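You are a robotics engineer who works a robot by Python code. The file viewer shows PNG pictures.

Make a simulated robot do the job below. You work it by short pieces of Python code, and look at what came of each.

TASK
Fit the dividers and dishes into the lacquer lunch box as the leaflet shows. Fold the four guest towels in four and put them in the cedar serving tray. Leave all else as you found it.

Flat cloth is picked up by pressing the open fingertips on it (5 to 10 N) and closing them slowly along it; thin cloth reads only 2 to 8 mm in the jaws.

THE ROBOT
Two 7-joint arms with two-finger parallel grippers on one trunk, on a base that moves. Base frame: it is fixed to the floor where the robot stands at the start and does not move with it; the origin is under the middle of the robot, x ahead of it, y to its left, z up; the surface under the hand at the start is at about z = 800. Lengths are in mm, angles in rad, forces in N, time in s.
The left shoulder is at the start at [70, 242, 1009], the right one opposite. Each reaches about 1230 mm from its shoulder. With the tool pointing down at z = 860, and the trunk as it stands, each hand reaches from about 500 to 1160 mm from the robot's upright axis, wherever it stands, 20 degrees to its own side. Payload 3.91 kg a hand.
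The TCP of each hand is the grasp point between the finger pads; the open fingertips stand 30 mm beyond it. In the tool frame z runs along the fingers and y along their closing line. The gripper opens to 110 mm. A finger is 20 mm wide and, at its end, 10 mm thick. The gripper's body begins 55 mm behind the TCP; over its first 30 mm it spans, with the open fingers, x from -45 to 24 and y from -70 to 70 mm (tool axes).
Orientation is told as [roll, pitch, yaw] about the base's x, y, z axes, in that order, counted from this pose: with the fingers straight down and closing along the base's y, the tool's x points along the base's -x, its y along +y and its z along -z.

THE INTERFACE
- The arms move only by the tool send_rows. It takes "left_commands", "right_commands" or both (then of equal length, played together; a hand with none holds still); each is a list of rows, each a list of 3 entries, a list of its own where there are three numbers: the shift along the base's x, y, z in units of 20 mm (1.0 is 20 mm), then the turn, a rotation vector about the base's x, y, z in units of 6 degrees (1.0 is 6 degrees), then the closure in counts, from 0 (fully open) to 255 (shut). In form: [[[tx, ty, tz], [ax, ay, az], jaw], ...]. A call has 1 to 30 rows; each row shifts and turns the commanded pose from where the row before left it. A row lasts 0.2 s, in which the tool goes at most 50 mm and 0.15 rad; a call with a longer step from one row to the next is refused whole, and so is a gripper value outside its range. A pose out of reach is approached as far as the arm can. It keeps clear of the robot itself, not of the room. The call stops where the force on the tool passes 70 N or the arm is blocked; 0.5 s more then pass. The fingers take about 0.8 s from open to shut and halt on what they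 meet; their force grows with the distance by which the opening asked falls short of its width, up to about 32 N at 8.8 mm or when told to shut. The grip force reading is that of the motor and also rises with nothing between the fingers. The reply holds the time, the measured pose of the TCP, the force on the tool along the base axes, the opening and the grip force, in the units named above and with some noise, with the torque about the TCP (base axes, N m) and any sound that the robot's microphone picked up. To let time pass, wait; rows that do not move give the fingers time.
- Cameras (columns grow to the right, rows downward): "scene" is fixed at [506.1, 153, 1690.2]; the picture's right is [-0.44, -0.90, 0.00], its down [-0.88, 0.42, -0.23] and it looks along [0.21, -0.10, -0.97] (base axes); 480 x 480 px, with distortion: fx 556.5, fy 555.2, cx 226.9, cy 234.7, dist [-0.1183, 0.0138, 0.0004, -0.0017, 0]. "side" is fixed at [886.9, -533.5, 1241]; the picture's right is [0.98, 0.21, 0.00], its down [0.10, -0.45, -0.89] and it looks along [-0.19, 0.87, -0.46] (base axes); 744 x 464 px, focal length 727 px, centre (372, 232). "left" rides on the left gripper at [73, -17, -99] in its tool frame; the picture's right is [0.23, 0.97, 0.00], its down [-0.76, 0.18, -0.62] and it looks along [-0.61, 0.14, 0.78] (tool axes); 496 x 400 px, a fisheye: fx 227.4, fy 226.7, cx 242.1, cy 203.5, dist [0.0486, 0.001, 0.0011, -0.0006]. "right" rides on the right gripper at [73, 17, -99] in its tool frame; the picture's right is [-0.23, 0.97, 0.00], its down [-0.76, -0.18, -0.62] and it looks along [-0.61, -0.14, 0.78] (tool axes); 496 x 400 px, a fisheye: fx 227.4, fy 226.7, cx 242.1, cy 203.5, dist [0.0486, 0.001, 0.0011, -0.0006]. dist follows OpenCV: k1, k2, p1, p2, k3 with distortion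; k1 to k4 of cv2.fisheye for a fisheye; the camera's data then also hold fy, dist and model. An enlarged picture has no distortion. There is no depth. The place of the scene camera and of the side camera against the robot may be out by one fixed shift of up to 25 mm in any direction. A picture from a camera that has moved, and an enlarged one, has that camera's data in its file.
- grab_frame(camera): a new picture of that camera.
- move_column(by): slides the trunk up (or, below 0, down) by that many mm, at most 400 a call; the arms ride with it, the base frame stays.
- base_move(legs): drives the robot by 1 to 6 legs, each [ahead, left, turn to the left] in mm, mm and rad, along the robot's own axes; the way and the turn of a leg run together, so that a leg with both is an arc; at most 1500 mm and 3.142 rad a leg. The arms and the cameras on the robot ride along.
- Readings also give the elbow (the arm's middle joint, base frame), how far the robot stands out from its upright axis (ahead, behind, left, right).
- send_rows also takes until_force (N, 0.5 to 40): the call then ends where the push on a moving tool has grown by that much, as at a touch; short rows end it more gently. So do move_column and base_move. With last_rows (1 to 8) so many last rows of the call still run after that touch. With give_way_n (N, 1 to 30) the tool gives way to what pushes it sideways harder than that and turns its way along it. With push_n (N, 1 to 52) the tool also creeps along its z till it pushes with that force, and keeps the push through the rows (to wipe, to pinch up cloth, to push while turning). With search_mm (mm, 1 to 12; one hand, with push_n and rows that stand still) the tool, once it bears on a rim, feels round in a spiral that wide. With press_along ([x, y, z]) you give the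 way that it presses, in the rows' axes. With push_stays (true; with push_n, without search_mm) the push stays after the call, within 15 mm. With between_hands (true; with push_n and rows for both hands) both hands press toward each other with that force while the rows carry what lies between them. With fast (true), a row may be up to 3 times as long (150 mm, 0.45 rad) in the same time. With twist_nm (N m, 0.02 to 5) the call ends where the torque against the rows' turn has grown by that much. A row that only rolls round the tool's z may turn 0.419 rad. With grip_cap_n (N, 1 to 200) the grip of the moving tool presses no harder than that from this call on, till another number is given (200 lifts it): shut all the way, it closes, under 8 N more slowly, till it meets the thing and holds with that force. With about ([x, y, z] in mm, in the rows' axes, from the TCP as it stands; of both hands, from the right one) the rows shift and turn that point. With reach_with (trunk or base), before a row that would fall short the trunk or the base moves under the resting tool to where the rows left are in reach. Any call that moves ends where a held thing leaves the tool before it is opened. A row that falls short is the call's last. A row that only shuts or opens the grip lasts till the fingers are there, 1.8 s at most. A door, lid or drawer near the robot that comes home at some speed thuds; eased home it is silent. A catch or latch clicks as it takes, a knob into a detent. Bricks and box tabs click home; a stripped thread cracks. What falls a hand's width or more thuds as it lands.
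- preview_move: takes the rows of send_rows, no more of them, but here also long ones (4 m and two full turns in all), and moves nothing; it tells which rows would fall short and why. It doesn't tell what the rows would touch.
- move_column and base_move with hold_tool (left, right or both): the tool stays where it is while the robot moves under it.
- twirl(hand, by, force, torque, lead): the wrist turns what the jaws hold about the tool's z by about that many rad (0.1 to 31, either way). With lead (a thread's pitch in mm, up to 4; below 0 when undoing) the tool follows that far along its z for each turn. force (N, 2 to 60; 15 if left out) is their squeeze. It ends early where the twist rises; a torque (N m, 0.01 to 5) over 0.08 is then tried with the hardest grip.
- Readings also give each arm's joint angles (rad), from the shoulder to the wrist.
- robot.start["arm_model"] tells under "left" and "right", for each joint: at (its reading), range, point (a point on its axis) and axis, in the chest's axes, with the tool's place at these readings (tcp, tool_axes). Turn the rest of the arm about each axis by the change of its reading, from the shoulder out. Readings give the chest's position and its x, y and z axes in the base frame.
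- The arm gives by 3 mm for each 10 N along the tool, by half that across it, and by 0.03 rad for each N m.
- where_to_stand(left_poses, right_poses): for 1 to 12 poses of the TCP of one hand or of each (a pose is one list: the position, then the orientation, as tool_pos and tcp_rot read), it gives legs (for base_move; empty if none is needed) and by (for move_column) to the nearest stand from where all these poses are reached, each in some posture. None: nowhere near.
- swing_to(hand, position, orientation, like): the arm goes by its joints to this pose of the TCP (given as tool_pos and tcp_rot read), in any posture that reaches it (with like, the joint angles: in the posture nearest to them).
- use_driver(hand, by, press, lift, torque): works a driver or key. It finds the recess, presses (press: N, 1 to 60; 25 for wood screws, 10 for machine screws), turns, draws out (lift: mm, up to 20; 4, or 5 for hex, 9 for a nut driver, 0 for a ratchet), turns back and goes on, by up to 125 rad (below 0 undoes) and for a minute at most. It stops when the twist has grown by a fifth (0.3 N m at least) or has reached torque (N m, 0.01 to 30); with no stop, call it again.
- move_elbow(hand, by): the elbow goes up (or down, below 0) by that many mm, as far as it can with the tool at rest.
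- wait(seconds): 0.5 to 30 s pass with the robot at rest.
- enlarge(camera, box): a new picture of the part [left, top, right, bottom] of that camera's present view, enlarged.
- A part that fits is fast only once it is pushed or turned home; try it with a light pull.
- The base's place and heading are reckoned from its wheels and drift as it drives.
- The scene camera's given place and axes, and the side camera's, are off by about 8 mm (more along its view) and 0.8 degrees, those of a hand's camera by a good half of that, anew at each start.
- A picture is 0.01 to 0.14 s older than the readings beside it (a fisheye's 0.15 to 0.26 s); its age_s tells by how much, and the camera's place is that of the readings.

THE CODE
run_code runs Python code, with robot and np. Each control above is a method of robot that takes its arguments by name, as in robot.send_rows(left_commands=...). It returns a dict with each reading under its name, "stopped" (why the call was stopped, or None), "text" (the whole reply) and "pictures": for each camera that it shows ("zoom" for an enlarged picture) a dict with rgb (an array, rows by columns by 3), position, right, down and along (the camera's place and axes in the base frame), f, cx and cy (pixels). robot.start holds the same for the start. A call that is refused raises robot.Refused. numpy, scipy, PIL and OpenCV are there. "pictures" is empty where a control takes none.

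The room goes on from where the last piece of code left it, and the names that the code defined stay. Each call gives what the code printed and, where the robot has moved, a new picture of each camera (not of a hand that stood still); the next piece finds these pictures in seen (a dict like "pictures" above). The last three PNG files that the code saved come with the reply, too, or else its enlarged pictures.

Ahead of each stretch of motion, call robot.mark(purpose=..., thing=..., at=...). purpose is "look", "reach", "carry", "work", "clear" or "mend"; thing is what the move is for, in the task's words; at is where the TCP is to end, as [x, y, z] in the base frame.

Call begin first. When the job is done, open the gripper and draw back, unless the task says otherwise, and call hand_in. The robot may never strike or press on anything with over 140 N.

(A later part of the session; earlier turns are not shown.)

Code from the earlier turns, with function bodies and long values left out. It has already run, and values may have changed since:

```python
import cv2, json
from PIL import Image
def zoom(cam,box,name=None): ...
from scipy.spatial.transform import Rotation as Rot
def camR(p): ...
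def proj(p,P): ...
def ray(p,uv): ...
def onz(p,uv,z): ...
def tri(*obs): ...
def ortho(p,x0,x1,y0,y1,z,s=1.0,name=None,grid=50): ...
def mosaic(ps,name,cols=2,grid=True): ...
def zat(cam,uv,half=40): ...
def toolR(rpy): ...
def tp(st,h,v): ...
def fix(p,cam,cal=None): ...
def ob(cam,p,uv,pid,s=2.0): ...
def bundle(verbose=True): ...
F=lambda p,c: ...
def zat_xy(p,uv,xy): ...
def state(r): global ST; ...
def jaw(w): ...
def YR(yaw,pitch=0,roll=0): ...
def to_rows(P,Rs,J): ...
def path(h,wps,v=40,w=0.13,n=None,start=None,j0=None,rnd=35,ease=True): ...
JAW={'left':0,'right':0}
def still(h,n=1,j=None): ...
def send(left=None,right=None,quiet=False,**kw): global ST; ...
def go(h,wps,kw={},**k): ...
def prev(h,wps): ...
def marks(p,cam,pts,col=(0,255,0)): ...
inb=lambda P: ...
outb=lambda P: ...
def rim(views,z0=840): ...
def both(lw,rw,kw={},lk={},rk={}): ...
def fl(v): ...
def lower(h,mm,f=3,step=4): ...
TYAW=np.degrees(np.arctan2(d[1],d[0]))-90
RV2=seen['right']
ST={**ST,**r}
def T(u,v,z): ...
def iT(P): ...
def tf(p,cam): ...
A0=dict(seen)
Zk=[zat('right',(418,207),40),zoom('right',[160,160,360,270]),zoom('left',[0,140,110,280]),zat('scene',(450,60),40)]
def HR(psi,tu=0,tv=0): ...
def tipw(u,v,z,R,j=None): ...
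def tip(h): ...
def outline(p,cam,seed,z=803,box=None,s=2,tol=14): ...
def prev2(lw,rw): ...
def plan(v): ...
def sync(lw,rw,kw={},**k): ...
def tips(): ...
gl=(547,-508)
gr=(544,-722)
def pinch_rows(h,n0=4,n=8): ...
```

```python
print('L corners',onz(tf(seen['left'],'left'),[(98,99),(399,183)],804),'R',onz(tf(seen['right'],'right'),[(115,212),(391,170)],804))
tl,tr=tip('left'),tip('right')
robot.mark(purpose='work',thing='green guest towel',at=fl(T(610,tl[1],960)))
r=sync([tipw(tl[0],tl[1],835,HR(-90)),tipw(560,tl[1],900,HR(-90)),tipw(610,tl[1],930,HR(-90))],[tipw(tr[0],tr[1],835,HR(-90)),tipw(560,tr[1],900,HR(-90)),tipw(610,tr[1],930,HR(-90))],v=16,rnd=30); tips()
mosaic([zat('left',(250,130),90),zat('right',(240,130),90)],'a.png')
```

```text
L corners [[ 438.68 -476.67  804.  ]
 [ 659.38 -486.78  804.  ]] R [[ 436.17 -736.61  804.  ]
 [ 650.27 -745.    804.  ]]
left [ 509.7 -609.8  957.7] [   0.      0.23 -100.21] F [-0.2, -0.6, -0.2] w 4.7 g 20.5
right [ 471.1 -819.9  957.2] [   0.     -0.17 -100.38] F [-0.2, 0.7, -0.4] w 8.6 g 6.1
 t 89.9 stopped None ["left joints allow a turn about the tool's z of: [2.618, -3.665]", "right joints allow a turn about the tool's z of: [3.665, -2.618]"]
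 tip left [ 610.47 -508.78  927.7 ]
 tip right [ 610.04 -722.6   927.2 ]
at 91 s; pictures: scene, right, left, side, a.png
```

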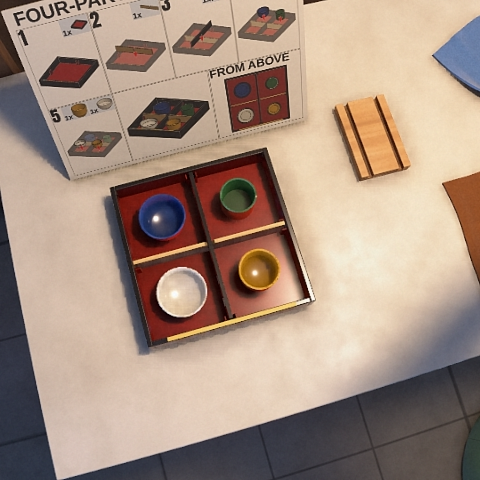

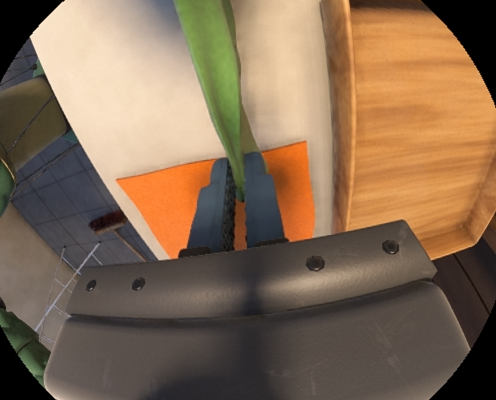

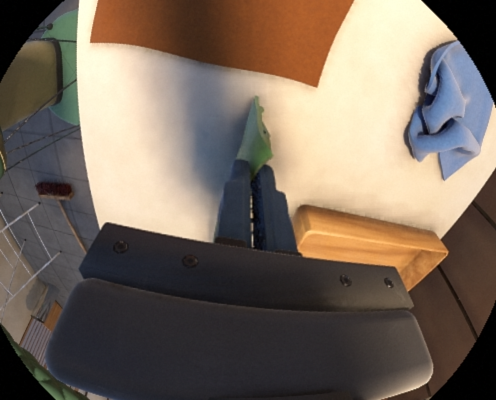

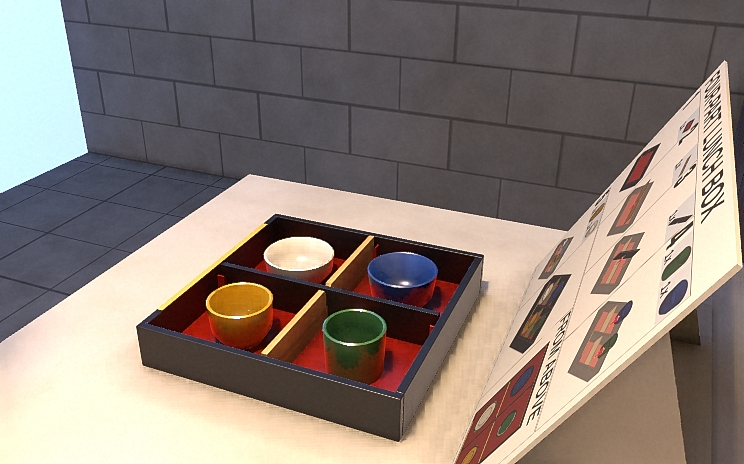

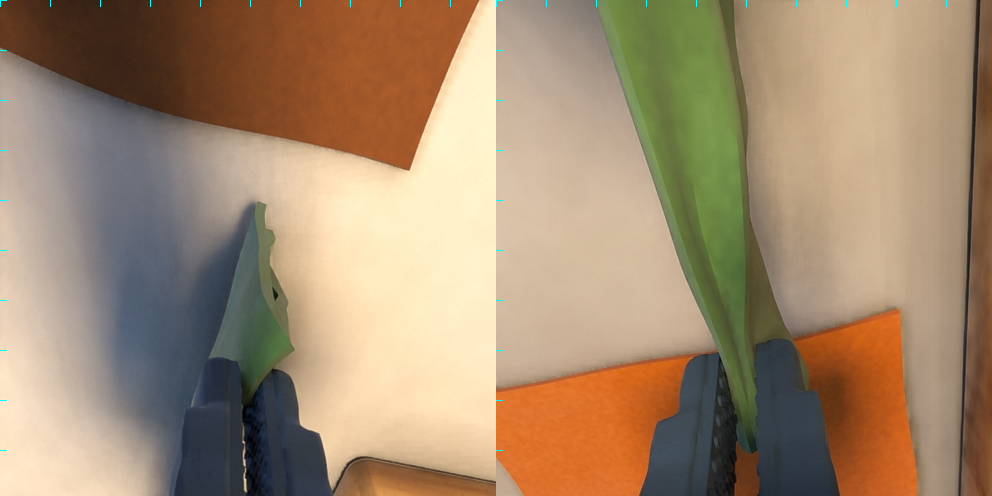

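```python
def lay(v): return [tipw(598,v,908,HR(-90,3)),tipw(510,v,826,HR(-90,20)),tipw(485,v,813,HR(-90,22))]
robot.mark(purpose='work',thing='green guest towel',at=fl(T(474,tl[1],841)))
r=sync(lay(tl[1]),lay(tr[1]),v=15,rnd=20); tips()
```

```text
left [ 374.5 -586.2  841.5] [  22.12   -0.11 -100.21] F [0.2, -0.1, 0.1] w 4.3 g 19.6
right [ 336.8 -797.1  841.4] [ 22.     0.29 -99.98] F [0.7, 0.7, 0.5] w 8.6 g 5.8
 t 94.0 stopped None ["left joints allow a turn about the tool's z of: [3.316, -2.967]", "right joints allow a turn about the tool's z of: [2.967, -3.142]"]
 tip left [ 484.53 -509.88  813.71]
 tip right [ 485.07 -723.88  813.59]
at 94 s; pictures: scene, right, left, side
```

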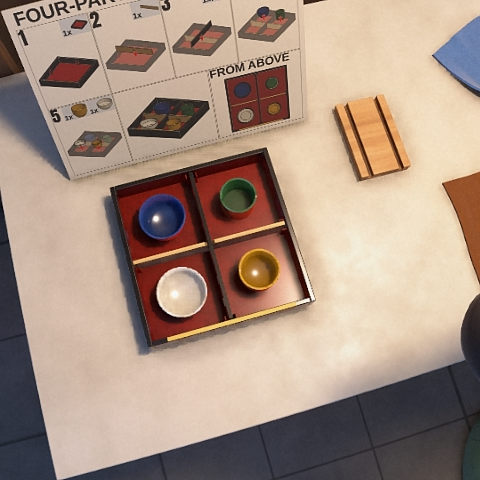

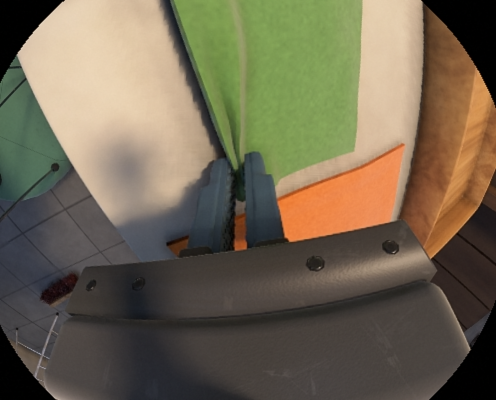

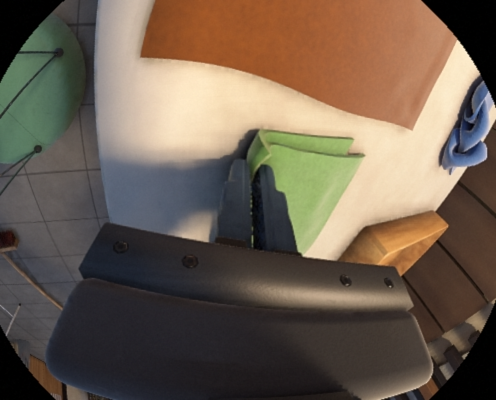

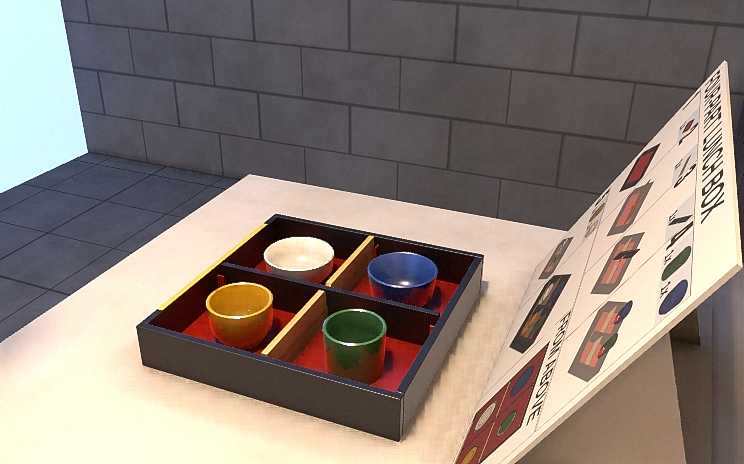

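```python
def sc(lw,rw):
    a={}
    for h,wps in (('left',lw),('right',rw)):
        P=[np.array(ST[h+'_tool_pos'],float)]+[np.array(w[0]) for w in wps]; Rs=[Rot.from_euler('xyz',ST[h+'_tcp_rot'])]+[w[1] for w in wps]
        a[h+'_commands']=to_rows(P,Rs,[JAW[h]]*len(P))
    return robot.preview_move(**a)['text'][:330]
for rpsi in [-180,0]:
  for t in [8,12,16]:
    lw=[tipw(470,-509,900,HR(-90,20)),tipw(470,-520,900,HR(0,t)),tipw(488,-611,806,HR(0,t)),tipw(488,-611,990,HR(0,t)),tipw(910,-980,990,HR(0,t)),tipw(910,-860,815,HR(0,t))]
    rw=[tipw(470,-723,900,HR(-90,20)),tipw(620,-723,900,HR(rpsi,-t)),tipw(580,-611,806,HR(rpsi,-t)),tipw(580,-611,990,HR(rpsi,-t)),tipw(1002,-980,990,HR(rpsi,-t)),tipw(1002,-860,815,HR(rpsi,-t))]
    print(rpsi,t,sc(lw,rw))
```

```text
-180 8 left hand would fall short: row 5, 6 (row 5: the arm would meet the other arm; short by 202.0 mm and 0.0 rad; another posture of the arm reaches the last pose; with reach_with the robot looks for a place from which the rows are in reach)
right hand would fall short: row 5, 6 (row 5: the arm would meet the other arm; short by 35.
-180 12 left hand would fall short: row 5, 6 (row 5: the arm would meet the other arm; short by 168.0 mm and 0.0 rad; another posture of the arm reaches the last pose; with reach_with the robot looks for a place from which the rows are in reach)
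right hand would fall short: row 5, 6 (row 5: the arm would meet the other arm; short by 57.
-180 16 left hand would fall short: row 5, 6 (row 5: the arm would meet the other arm; short by 155.0 mm and 0.0 rad; another posture of the arm reaches the last pose; with reach_with the robot looks for a place from which the rows are in reach)
right hand would fall short: row 5, 6 (row 5: the arm would meet the other arm; short by 79.
0 8 left hand would fall short: row 5, 6 (row 5: the arm would meet the other arm; short by 200.0 mm and 0.0 rad; another posture of the arm reaches the last pose; with reach_with the robot looks for a place from which the rows are in reach)
right hand would fall short: row 5, 6 (row 5: joint 7 at its end (1 is at the shoulder); sho
0 12 left hand would fall short: row 5, 6 (row 5: the arm would meet the other arm; short by 165.0 mm and 0.0 rad; another posture of the arm reaches the last pose; with reach_with the robot looks for a place from which the rows are in reach)
right hand would fall short: row 5, 6 (row 5: joint 7 at its end (1 is at the shoulder); sho
0 16 left hand would fall short: row 5, 6 (row 5: the arm would meet the other arm; short by 153.0 mm and 0.0 rad; another posture of the arm reaches the last pose; with reach_with the robot looks for a place from which the rows are in reach)
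right hand would fall short: row 5, 6 (row 5: the arm would meet the other arm; short by 79.
at 94 s; pictures: scene, side
```

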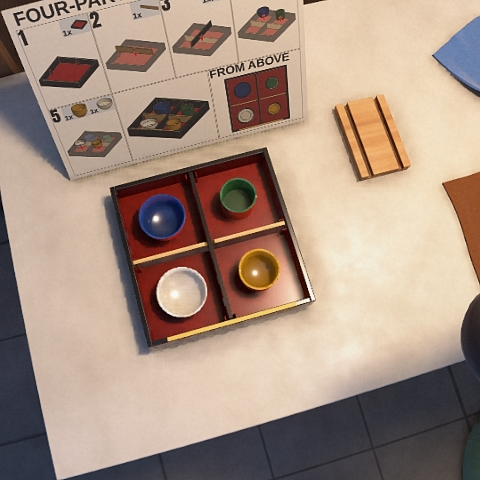

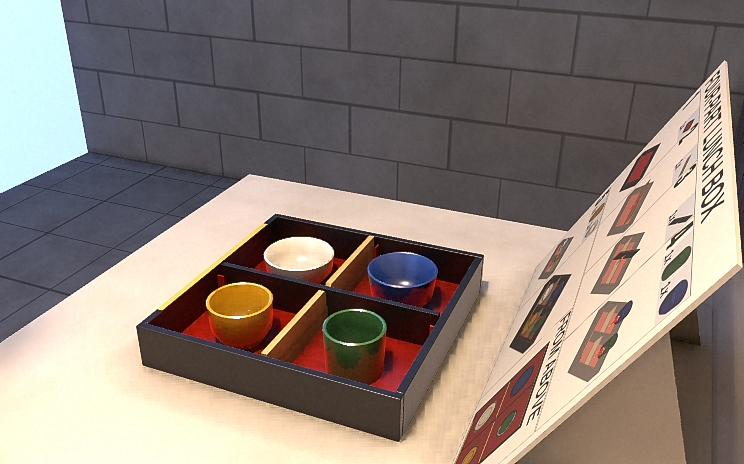

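```python
def pair_pose(q):
    cu,cv,z,psi,d,t,a=q[:7]; e=np.array([np.cos(np.radians(psi)),np.sin(np.radians(psi))]); o={}
    for h,s in(('left',-1),('right',1)):
        R=YR(TYAW+psi)*Rot.from_euler('x',a,degrees=True)*Rot.from_euler('y',s*t,degrees=True)
        uv=np.array([cu,cv])+s*d/2*e; o[h]=(tipw(uv[0],uv[1],z,R)[0],R)
    return o
def pair_now(t,a):
    l,r=tip('left'),tip('right'); c=(l+r)/2; d=r-l
    return [c[0],c[1],c[2],np.degrees(np.arctan2(d[1],d[0])),np.hypot(d[0],d[1]),t,a,JAW['left']]
def pair_rows(qs,v=30,w=6.5,rnd=25):
    """qs: list of [cu,cv,z,psi,d,t,lean,jaw], first = now"""
    qs=np.array(qs,float); dq=[]; ds=0.02
    for a,b in zip(qs[:-1],qs[1:]):
        pa,pb=pair_pose(a),pair_pose(b)
        L=max(max(np.linalg.norm(pa[h][0]-pb[h][0])/v,np.degrees((pb[h][1]*pa[h][1].inv()).magnitude())/w) for h in pa); m=max(int(np.ceil(L/ds)),1)
        dq+=[(b-a)/m]*m
    dq=np.array(dq); K=max(int(rnd/v/ds),1); dq=np.stack([np.convolve(dq[:,c],np.ones(K)/K) for c in range(8)],1)
    N=max(int(np.ceil(len(dq)*ds)),1); idx=np.round(np.linspace(0,len(dq),N+1)).astype(int); Q=np.vstack([qs[0],qs[0]+np.cumsum(dq,0)])[idx]
    out={}; PP=[pair_pose(q) for q in Q]
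    for h in('left','right'):
        ep=np.array(ST[h+'_tool_pos'])-PP[0][h][0]; er=(Rot.from_euler('xyz',ST[h+'_tcp_rot'])*PP[0][h][1].inv()).as_rotvec()
        f=[1-k/N for k in range(N+1)]
        out[h]=to_rows([p[h][0]+ep*g for p,g in zip(PP,f)],[Rot.from_rotvec(er*g)*p[h][1] for p,g in zip(PP,f)],np.clip(Q[:,7],0,255))
    return out
def pair_check(qs,**k):
    o=pair_rows(qs,**k); n=len(o['left'])
    if n>30:
        o=pair_rows(qs,v=90,w=20,rnd=20)
    return n,robot.preview_move(left_commands=o['left'],right_commands=o['right'])['text'][:420]
def pair_go(qs,kw={},**k):
    o=pair_rows(qs,**k); L,R=o['left'],o['right']
    for i in range(0,len(L),30):
        r=send(left=L[i:i+30],right=R[i:i+30],**kw)
        if r['stopped']: break
    tips(); return r
q0=pair_now(0,22); q0[7]=jaw(36)
qs=[q0,[q0[0]-22,q0[1],865,-90,214,0,20,jaw(36)],[533,-612,890,0,92,8,0,jaw(50)]]
print(pair_check(qs))
robot.mark(purpose='clear',thing='green guest towel',at=fl(pair_pose(qs[1])['left'][0]))
send(left=still('left',1,jaw(36)),right=still('right',1,jaw(36)))
robot.mark(purpose='reach',thing='green guest towel',at=fl(pair_pose(qs[2])['left'][0]))
r=pair_go(qs)
```

```text
(18, 'every row is in reach')
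left [ 374.5 -586.2  841.2] [  22.     -0.11 -100.21] F [0.2, 0.4, -0.1] w 35.6 g 0.1
right [ 336.3 -796.1  840.6] [ 21.89   0.29 -99.98] F [0.7, 0.3, 0.4] w 35.6 g 0.0
 t 95.2 stopped None ["left joints allow a turn about the tool's z of: [3.316, -2.967]", "right joints allow a turn about the tool's z of: [2.967, -3.142]"]
left [ 365.5 -688.   919.7] [  0.23  -8.02 -10.49] F [-0.2, 0.1, -0.1] w 49.7 g 0.0
right [ 465.  -706.5  919.7] [  0.29   8.02 -10.49] F [-0.5, 0.0, 0.2] w 50.4 g 0.2
 t 99.5 stopped None ["left joints allow a turn about the tool's z of: [4.538, -1.396]", "right joints allow a turn about the tool's z of: [5.236, -1.222]"]
 tip left [ 486.75 -611.5   889.99]
 tip right [ 579.59 -611.86  889.99]
at 99 s; pictures: scene, right, left, side
```

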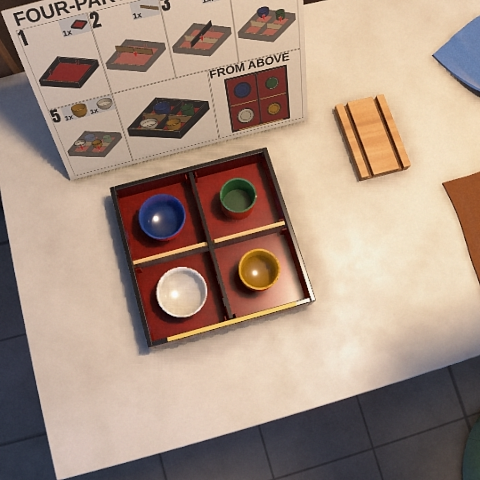

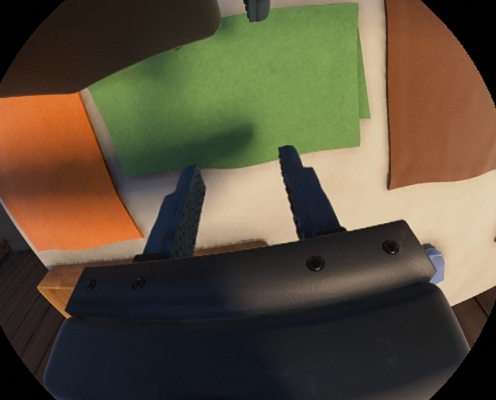

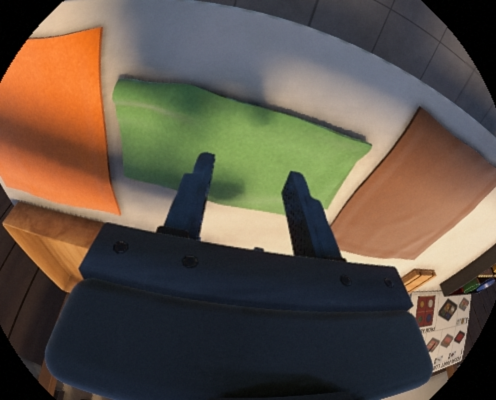

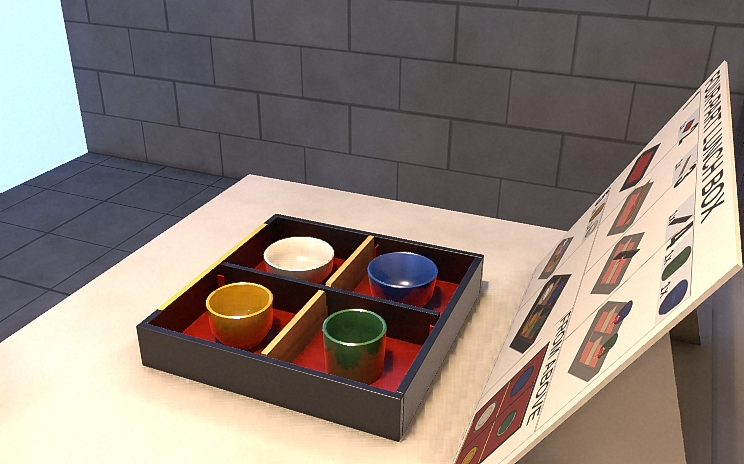

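```python
def tops(box,z=808,s=2.5,cams=('left','right'),name='a.png',pics=None,grid=20):
    ims=[]
    for c in cams:
        p=(pics or {}).get(c) or robot.grab_frame(camera=c)['pictures'][c]
        ortho(tf(p,c),*box,z,s,'tmp.jpg',grid); ims.append(np.array(Image.open('tmp.jpg')))
    Image.fromarray(np.vstack(ims) if ims[0].shape[1]>ims[0].shape[0]*1.2 else np.hstack(ims)).save(name)
tops((430,650,-790,-440),s=3)
zoom('left',[90,50,390,230],'b.png')
q=pair_now(8,0)
for cv,cu in [(-900,1030),(-735,1030),(-900,880)]:
    print(cv,cu,pair_check([q,[533,-612,806,0,92,8,0,255],[533,-612,990,0,92,8,0,255],[cu,cv,990,-90,92,8,0,255],[cu,cv,920,-90,92,8,0,255],[cu-125,cv,825,-90,92,8,20,255]]))
```

```text
-900 1030 (38, 'left hand would fall short: row 10, 11, 12 (row 10: the arm is stretched; short by 88.0 mm and 0.227 rad; the last pose is in reach with the trunk moved by -50.0 mm; with reach_with the robot looks for a place from which the rows are in reach)\nright hand would fall short: row 10 (row 10: the arm is stretched; short by 7.0 mm and 0.017 rad; another posture of the arm reaches the last pose; with reach_with the robot lo')
-735 1030 (37, 'left hand would fall short: row 9, 10 (row 9: the arm is stretched; short by 21.0 mm and 0.052 rad; another posture of the arm reaches the last pose; with reach_with the robot looks for a place from which the rows are in reach)')
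-900 880 (34, 'every row is in reach')
at 99 s; pictures: scene, side, a.png, b.png
```

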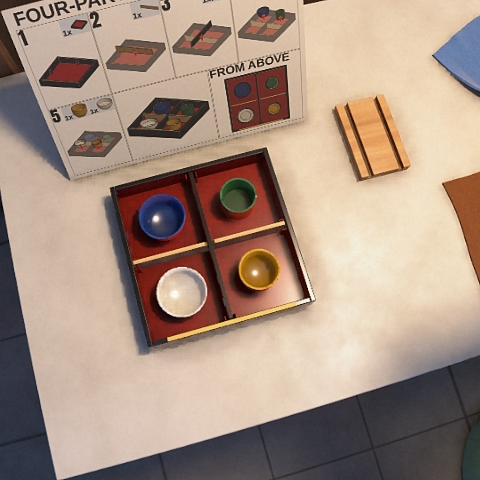

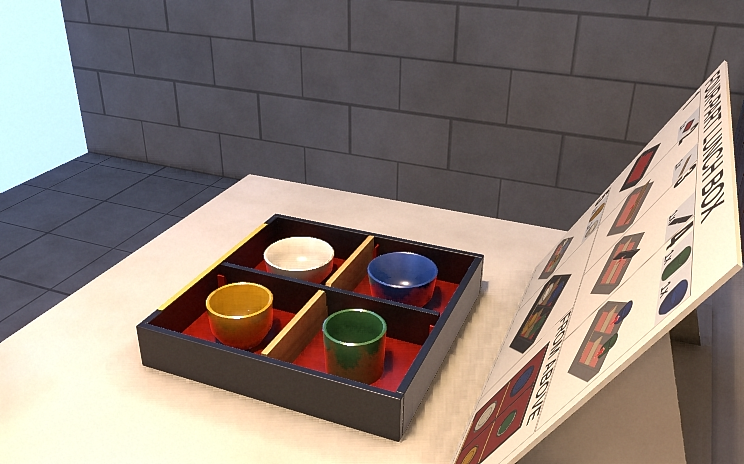

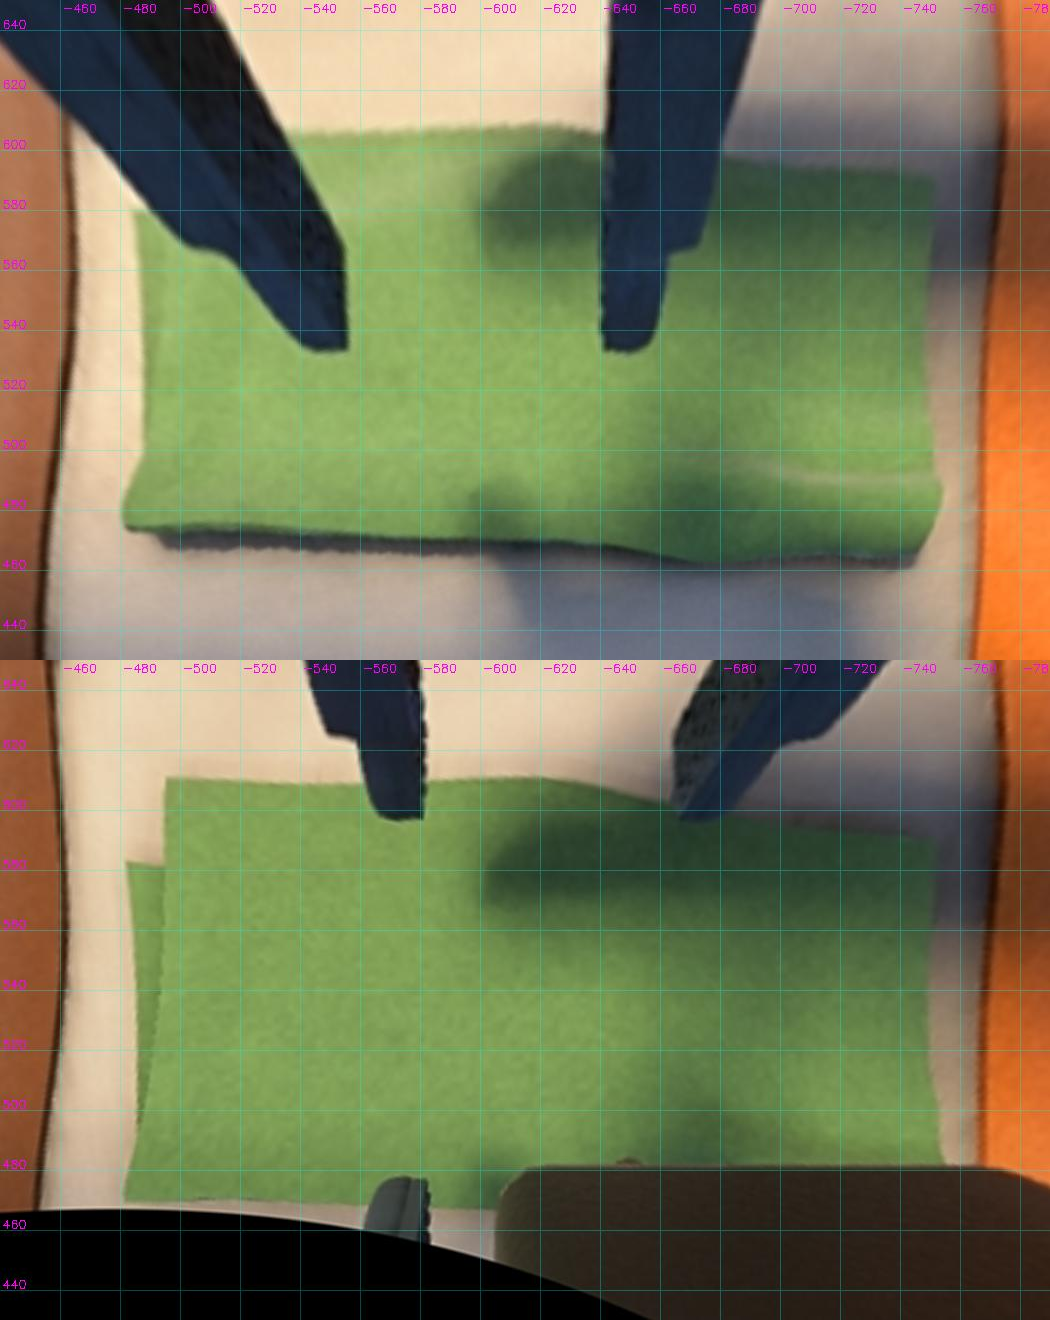

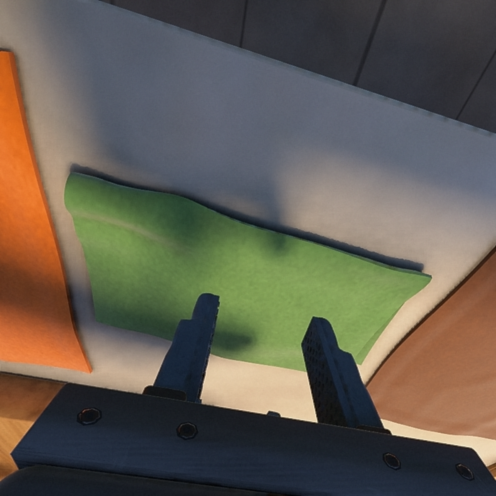

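```python
ims=[]
for p,c in [(A0['left'],'left'),(A0['right'],'right'),(RV2,'right'),(Zk[2],'left')]:
    ortho(tf(p,c),680,1090,-1080,-570,852,1.4,'tmp.jpg',50); ims.append(np.array(Image.open('tmp.jpg')))
Image.fromarray(np.vstack([np.hstack(ims[:2]),np.hstack(ims[2:])])).save('a.png')
q=pair_now(8,0)
for cv,cu,a in [(-890,1025,20),(-890,1025,28),(-735,1025,20)]:
    print(cv,cu,a,pair_check([q,[533,-612,806,0,92,8,0,255],[533,-612,985,0,92,8,0,255],[cu,cv,985,-90,92,8,a,255],[cu,cv,920,-90,92,8,a,255],[cu-125,cv,825,-90,92,8,a,255]]))
```

```text
-890 1025 20 (37, "left hand would fall short: row 10, 11 (row 10: the arm would meet the robot's body; short by 13.0 mm and 0.035 rad; another posture of the arm reaches the last pose; with reach_with the robot looks for a place from which the rows are in reach)")
-890 1025 28 (37, 'every row is in reach')
-735 1025 20 (35, 'every row is in reach')
at 99 s; pictures: scene, side, a.png
```

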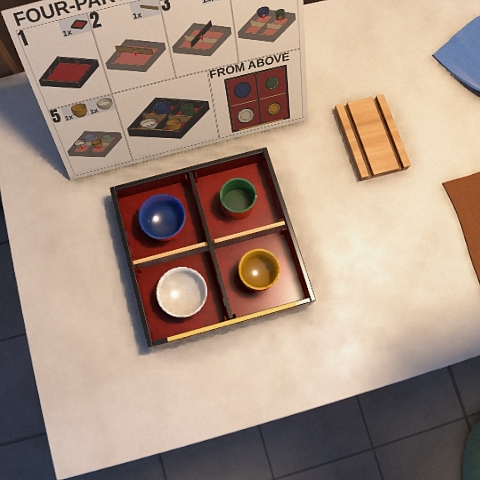

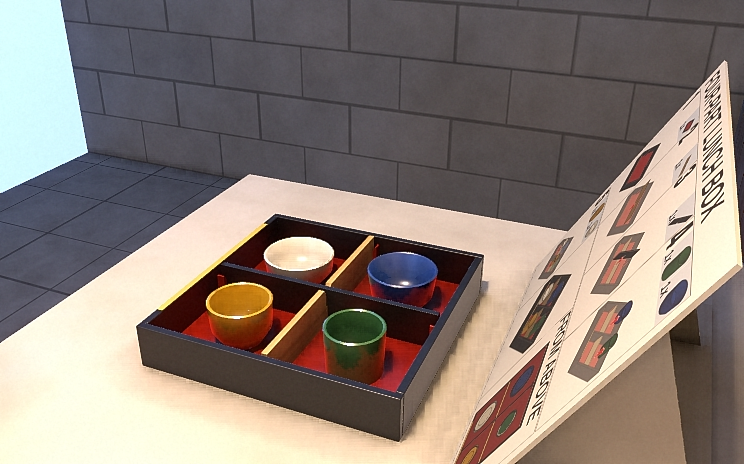

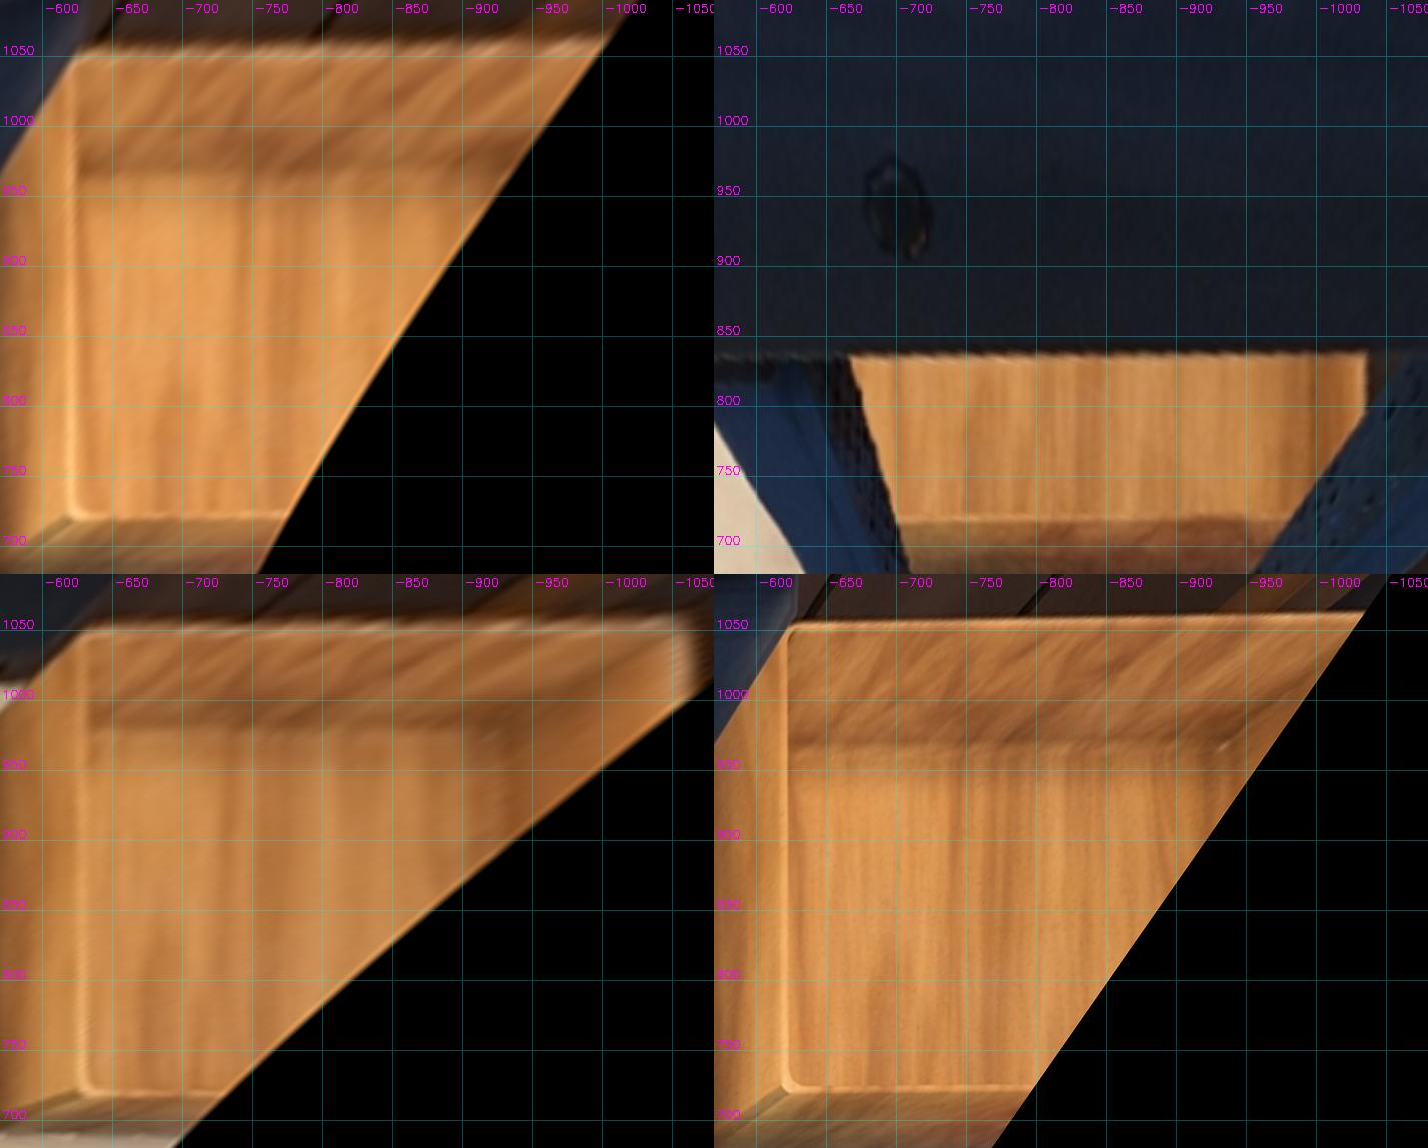

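```python
q=pair_now(8,0); q2=[527,-615,814,0,84,10,0,jaw(56)]
print(pair_check([q,q2,[527,-615,804,0,84,10,0,255],[527,-615,985,0,84,10,0,255],[1025,-730,985,-90,84,10,20,255],[1025,-730,920,-90,84,10,20,255],[900,-730,825,-90,84,10,22,255]]))
```

```text
(36, 'every row is in reach')
at 99 s; pictures: scene, side
```

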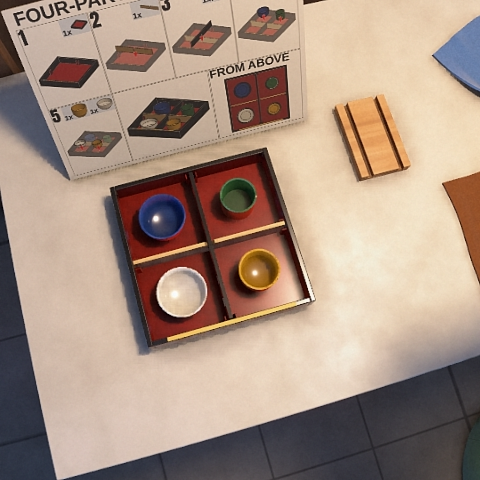

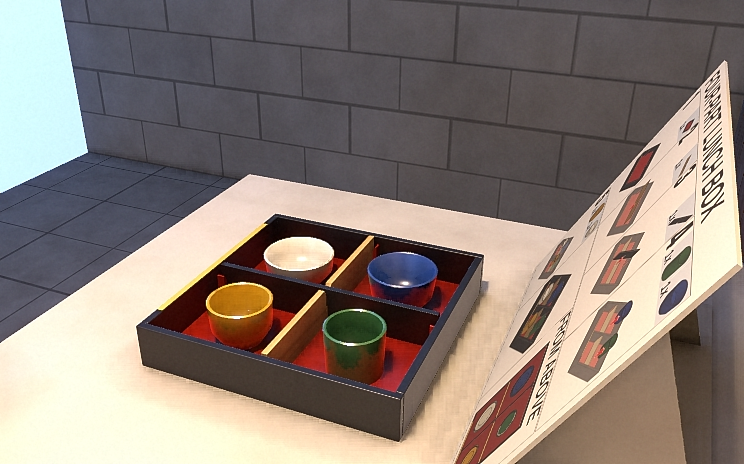

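```python
robot.mark(purpose='reach',thing='green guest towel',at=fl(pair_pose(q2)['left'][0]))
r=pair_go([q,q2],v=25)
robot.mark(purpose='work',thing='green guest towel',at=fl(pair_pose(q2)['left'][0]-[0,0,6]))
r=send(left=pinch_rows('left',3,8),right=pinch_rows('right',3,8),push_n=7); tips()
tops((430,650,-790,-440),s=3)
mosaic([zat('left',(250,150),70),zat('right',(240,150),70)],'b.png')
```

```text
left [ 362.6 -691.3  843.8] [  0.29  -9.91 -10.49] F [0.1, 0.4, -0.1] w 56.5 g 0.1
right [ 454.3 -708.2  843.3] [  0.29  10.03 -10.08] F [-0.3, 0.1, 0.1] w 55.4 g 0.1
 t 100.8 stopped None ["left joints allow a turn about the tool's z of: [4.712, -1.222]", "right joints allow a turn about the tool's z of: [5.236, -1.222]"]
 tip left [ 485.47 -615.24  814.25]
 tip right [ 568.33 -615.48  813.76]
left [ 363.8 -691.7  836.7] [  0.11 -10.03 -10.2 ] F [1.1, 0.6, 7.1] w 9.4 g 31.7
right [ 453.4 -707.1  836.7] [  0.11  10.08 -10.2 ] F [-1.6, 0.0, 8.5] w 8.6 g 32.2
 t 105.5 stopped None ["left joints allow a turn about the tool's z of: [4.712, -1.222]", "right joints allow a turn about the tool's z of: [5.236, -1.222]"]
 tip left [ 486.78 -615.48  807.16]
 tip right [ 567.21 -614.64  807.16]
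at 106 s; pictures: scene, right, left, side, a.png, b.png
```

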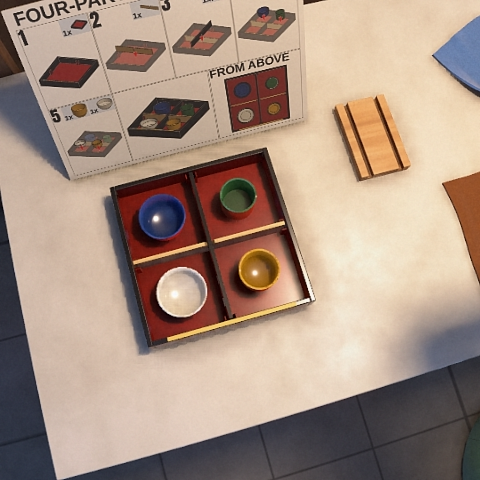

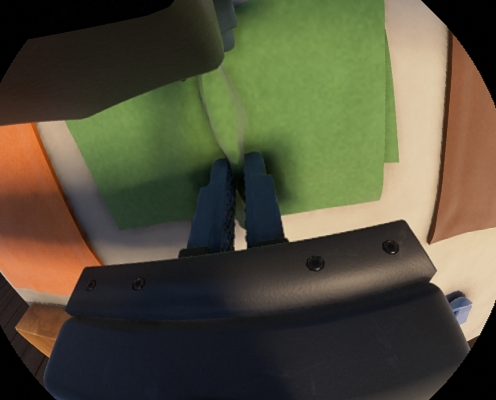

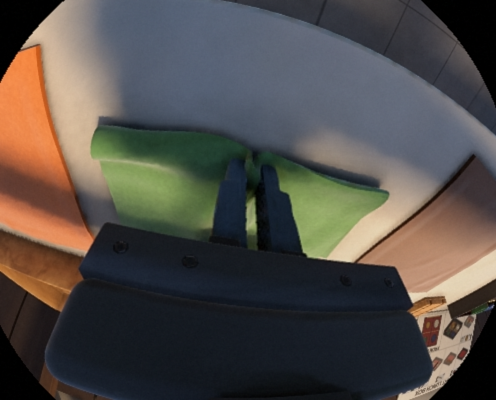

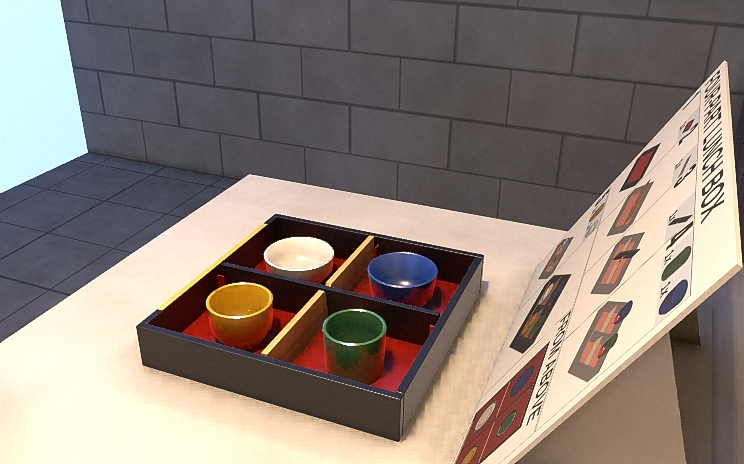

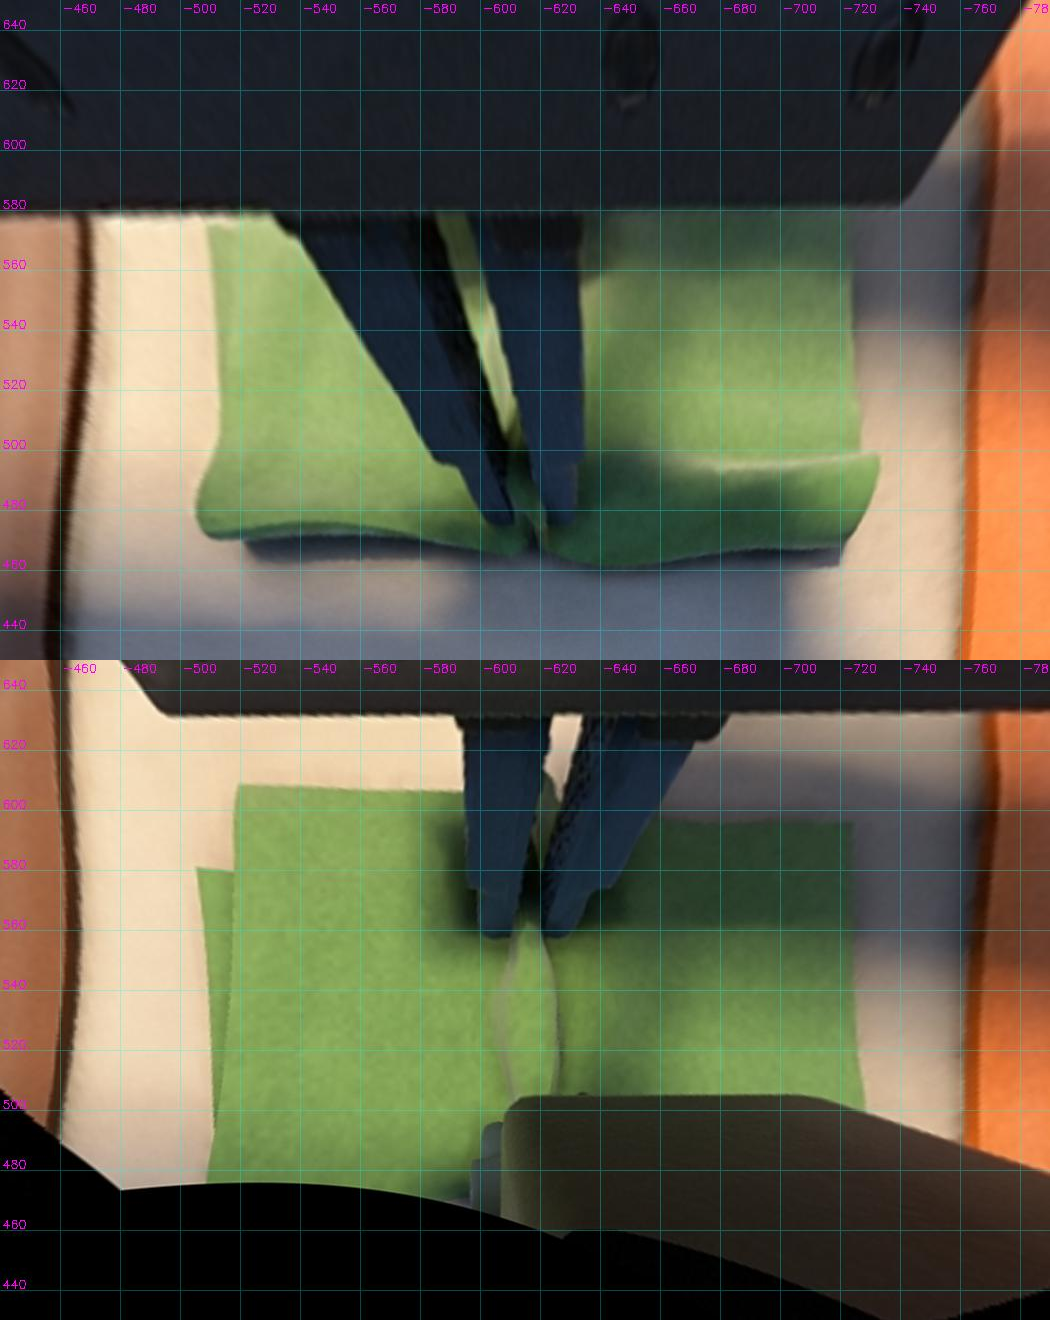

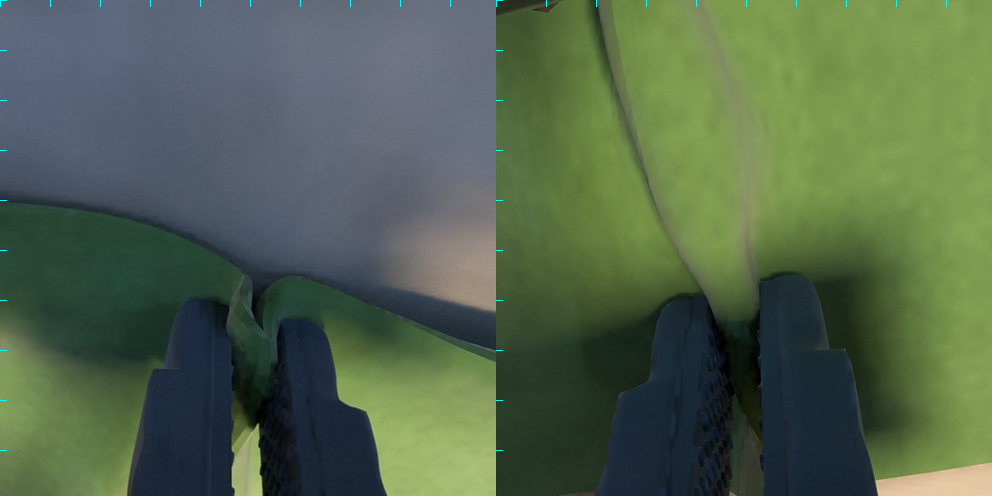

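```python
q=pair_now(10,0); d=q[4]; print(q)
qs=[q,[q[0],q[1],850,0,d,10,0,255],[540,-620,940,-8,d,10,0,255],[620,-650,990,-30,d,10,3,255],[1020,-730,990,-90,d,10,20,255],[1020,-730,935,-90,d,10,20,255]]
robot.mark(purpose='carry',thing='green guest towel',at=fl(pair_pose([903,-730,822,-90,d,10,22])['left'][0]))
print(len(pair_rows(qs,v=30)['left']))
r=pair_go(qs,v=30,rnd=35)
mosaic([zat('left',(250,130),90),zat('right',(240,130),90)],'a.png')
```

```text
[np.float64(526.9968940348779), np.float64(-615.0602737084021), np.float64(807.1608819182637), np.float64(0.6002929287396592), np.float64(80.43815793015479), 10, 0, 255]
26
left [ 871.5 -854.9  960. ] [  20.11   -9.28 -103.88] F [-0.1, 0.4, 0.4] w 8.6 g 31.8
right [ 855.  -944.3  959.5] [ 20.23   9.28 -96.49] F [0.1, 0.5, 0.2] w 6.8 g 27.5
 t 111.2 stopped None ["left joints allow a turn about the tool's z of: [2.094, -3.84]", "right joints allow a turn about the tool's z of: [4.189, -1.92]"]
 tip left [1020.26 -690.57  932.2 ]
 tip right [1020.04 -771.08  931.72]
at 112 s; pictures: scene, right, left, side, a.png
```

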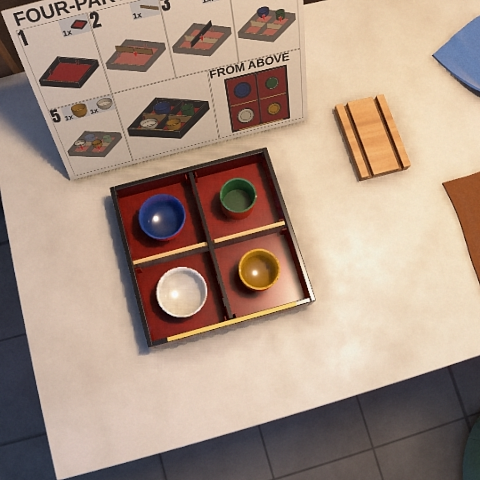

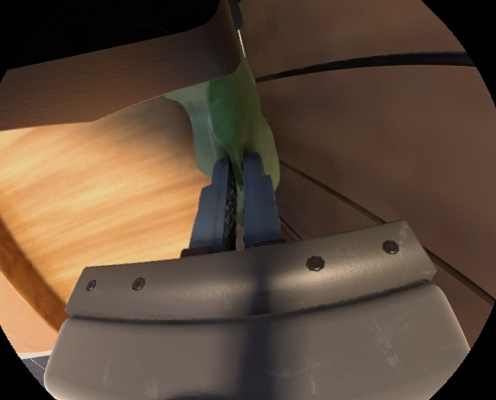

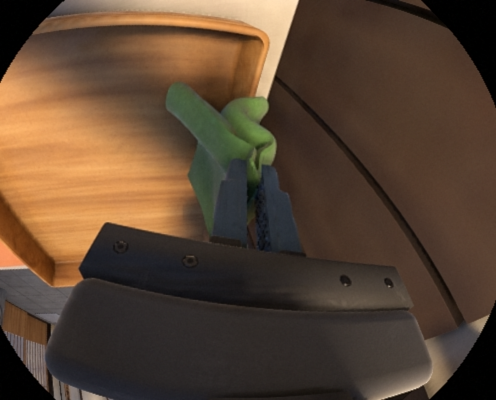

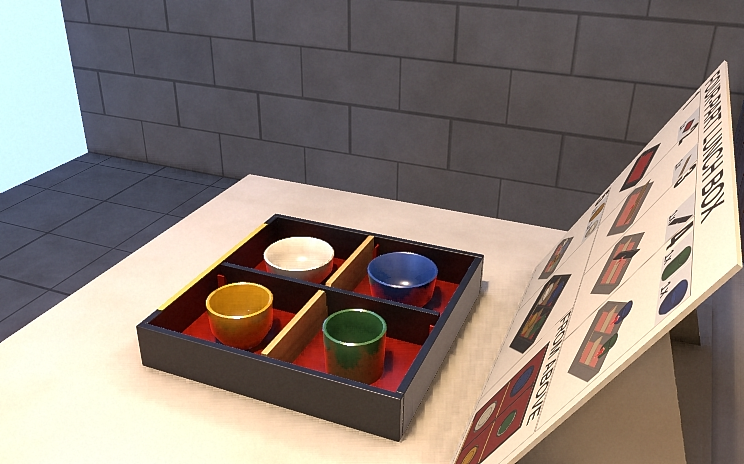

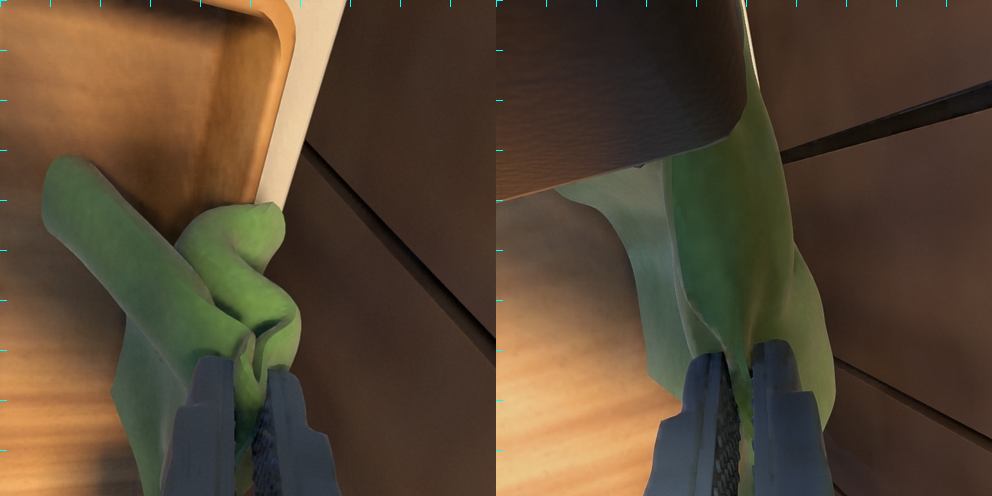

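```python
Zl=[zat('left',(215,125),60),zat('right',(205,130),60)]
mosaic(Zl,'a.png')
def at_dist(p,uv,P,L):
    d=ray(p,uv)[0]; o=p['position']-P; b=o@d; c=o@o-L*L; t=-b+np.sqrt(max(b*b-c,0)); return p['position']+t*d
pl=tf(seen['left'],'left'); pr=tf(seen['right'],'right')
print('near half fold corner',at_dist(pl,(175,88),tip('left'),110),'far',at_dist(pl,(262,100),tip('left'),100))
print('near half open corner',at_dist(pl,(188,176),tip('right'),112),at_dist(pr,(196,168),tip('right'),112),tri((pl,(188,176)),(pr,(196,168))))
print('rim',onz(pl,[(268,45),(255,95),(150,14)],858),'table back',onz(pl,[(298,0),(280,65)],800))
```

```text
near half fold corner [ 975.31 -674.33  833.13] far [1058.06 -677.32  840.57]
near half open corner [ 996.34 -792.81  824.43] [ 996.29 -793.27  824.54] (array([ 996.38, -793.49,  823.73]), [0.1, 0.1])
rim [[1040.39 -620.93  858.  ]
 [1041.46 -665.78  858.  ]
 [ 952.03 -608.93  858.  ]] table back [[1083.64 -575.64  800.  ]
 [1086.96 -648.94  800.  ]]
at 112 s; pictures: a.png
```

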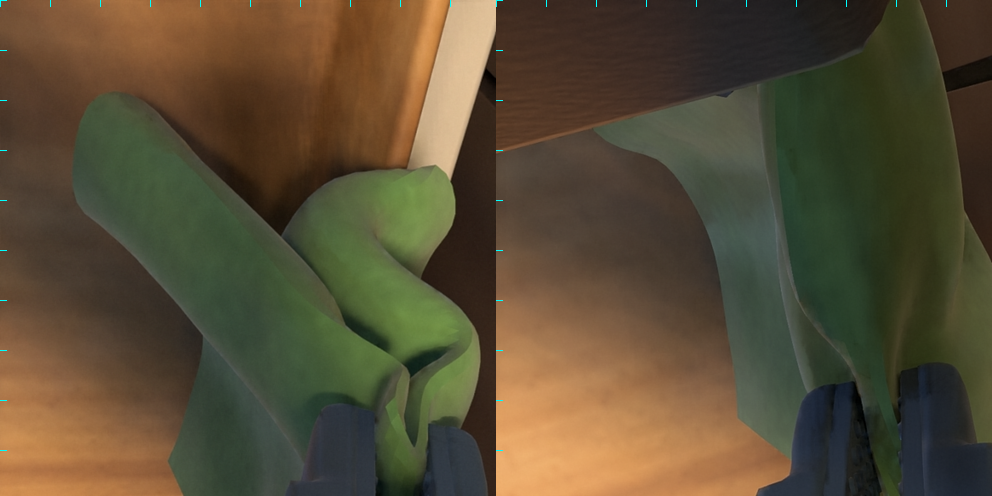

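```python
q=pair_now(10,20); d=q[4]
qs=[q,[1052,-730,938,-90,d,10,33,255]]
print(pair_check(qs+[[1045,-730,908,-90,d,10,33,255],[990,-730,897,-90,d,10,33,255],[905,-730,824,-90,d,10,25,255]]))
r=pair_go(qs,v=15,w=4)
mosaic([zat('left',(230,125),80),zat('right',(225,130),80)],'a.png')
```

```text
(10, 'every row is in reach')
left [ 897.  -858.5  961.8] [  33.4    -8.59 -105.83] F [-0.1, 0.6, 0.2] w 8.6 g 32.3
right [ 880.7 -947.4  963.1] [ 32.89   8.31 -95.  ] F [0.1, 0.3, 0.0] w 6.8 g 27.2
 t 114.0 stopped None ["left joints allow a turn about the tool's z of: [2.094, -3.84]", "right joints allow a turn about the tool's z of: [4.014, -1.92]"]
 tip left [1052.06 -689.69  937.04]
 tip right [1051.72 -769.63  938.17]
at 114 s; pictures: scene, right, left, side, a.png
```

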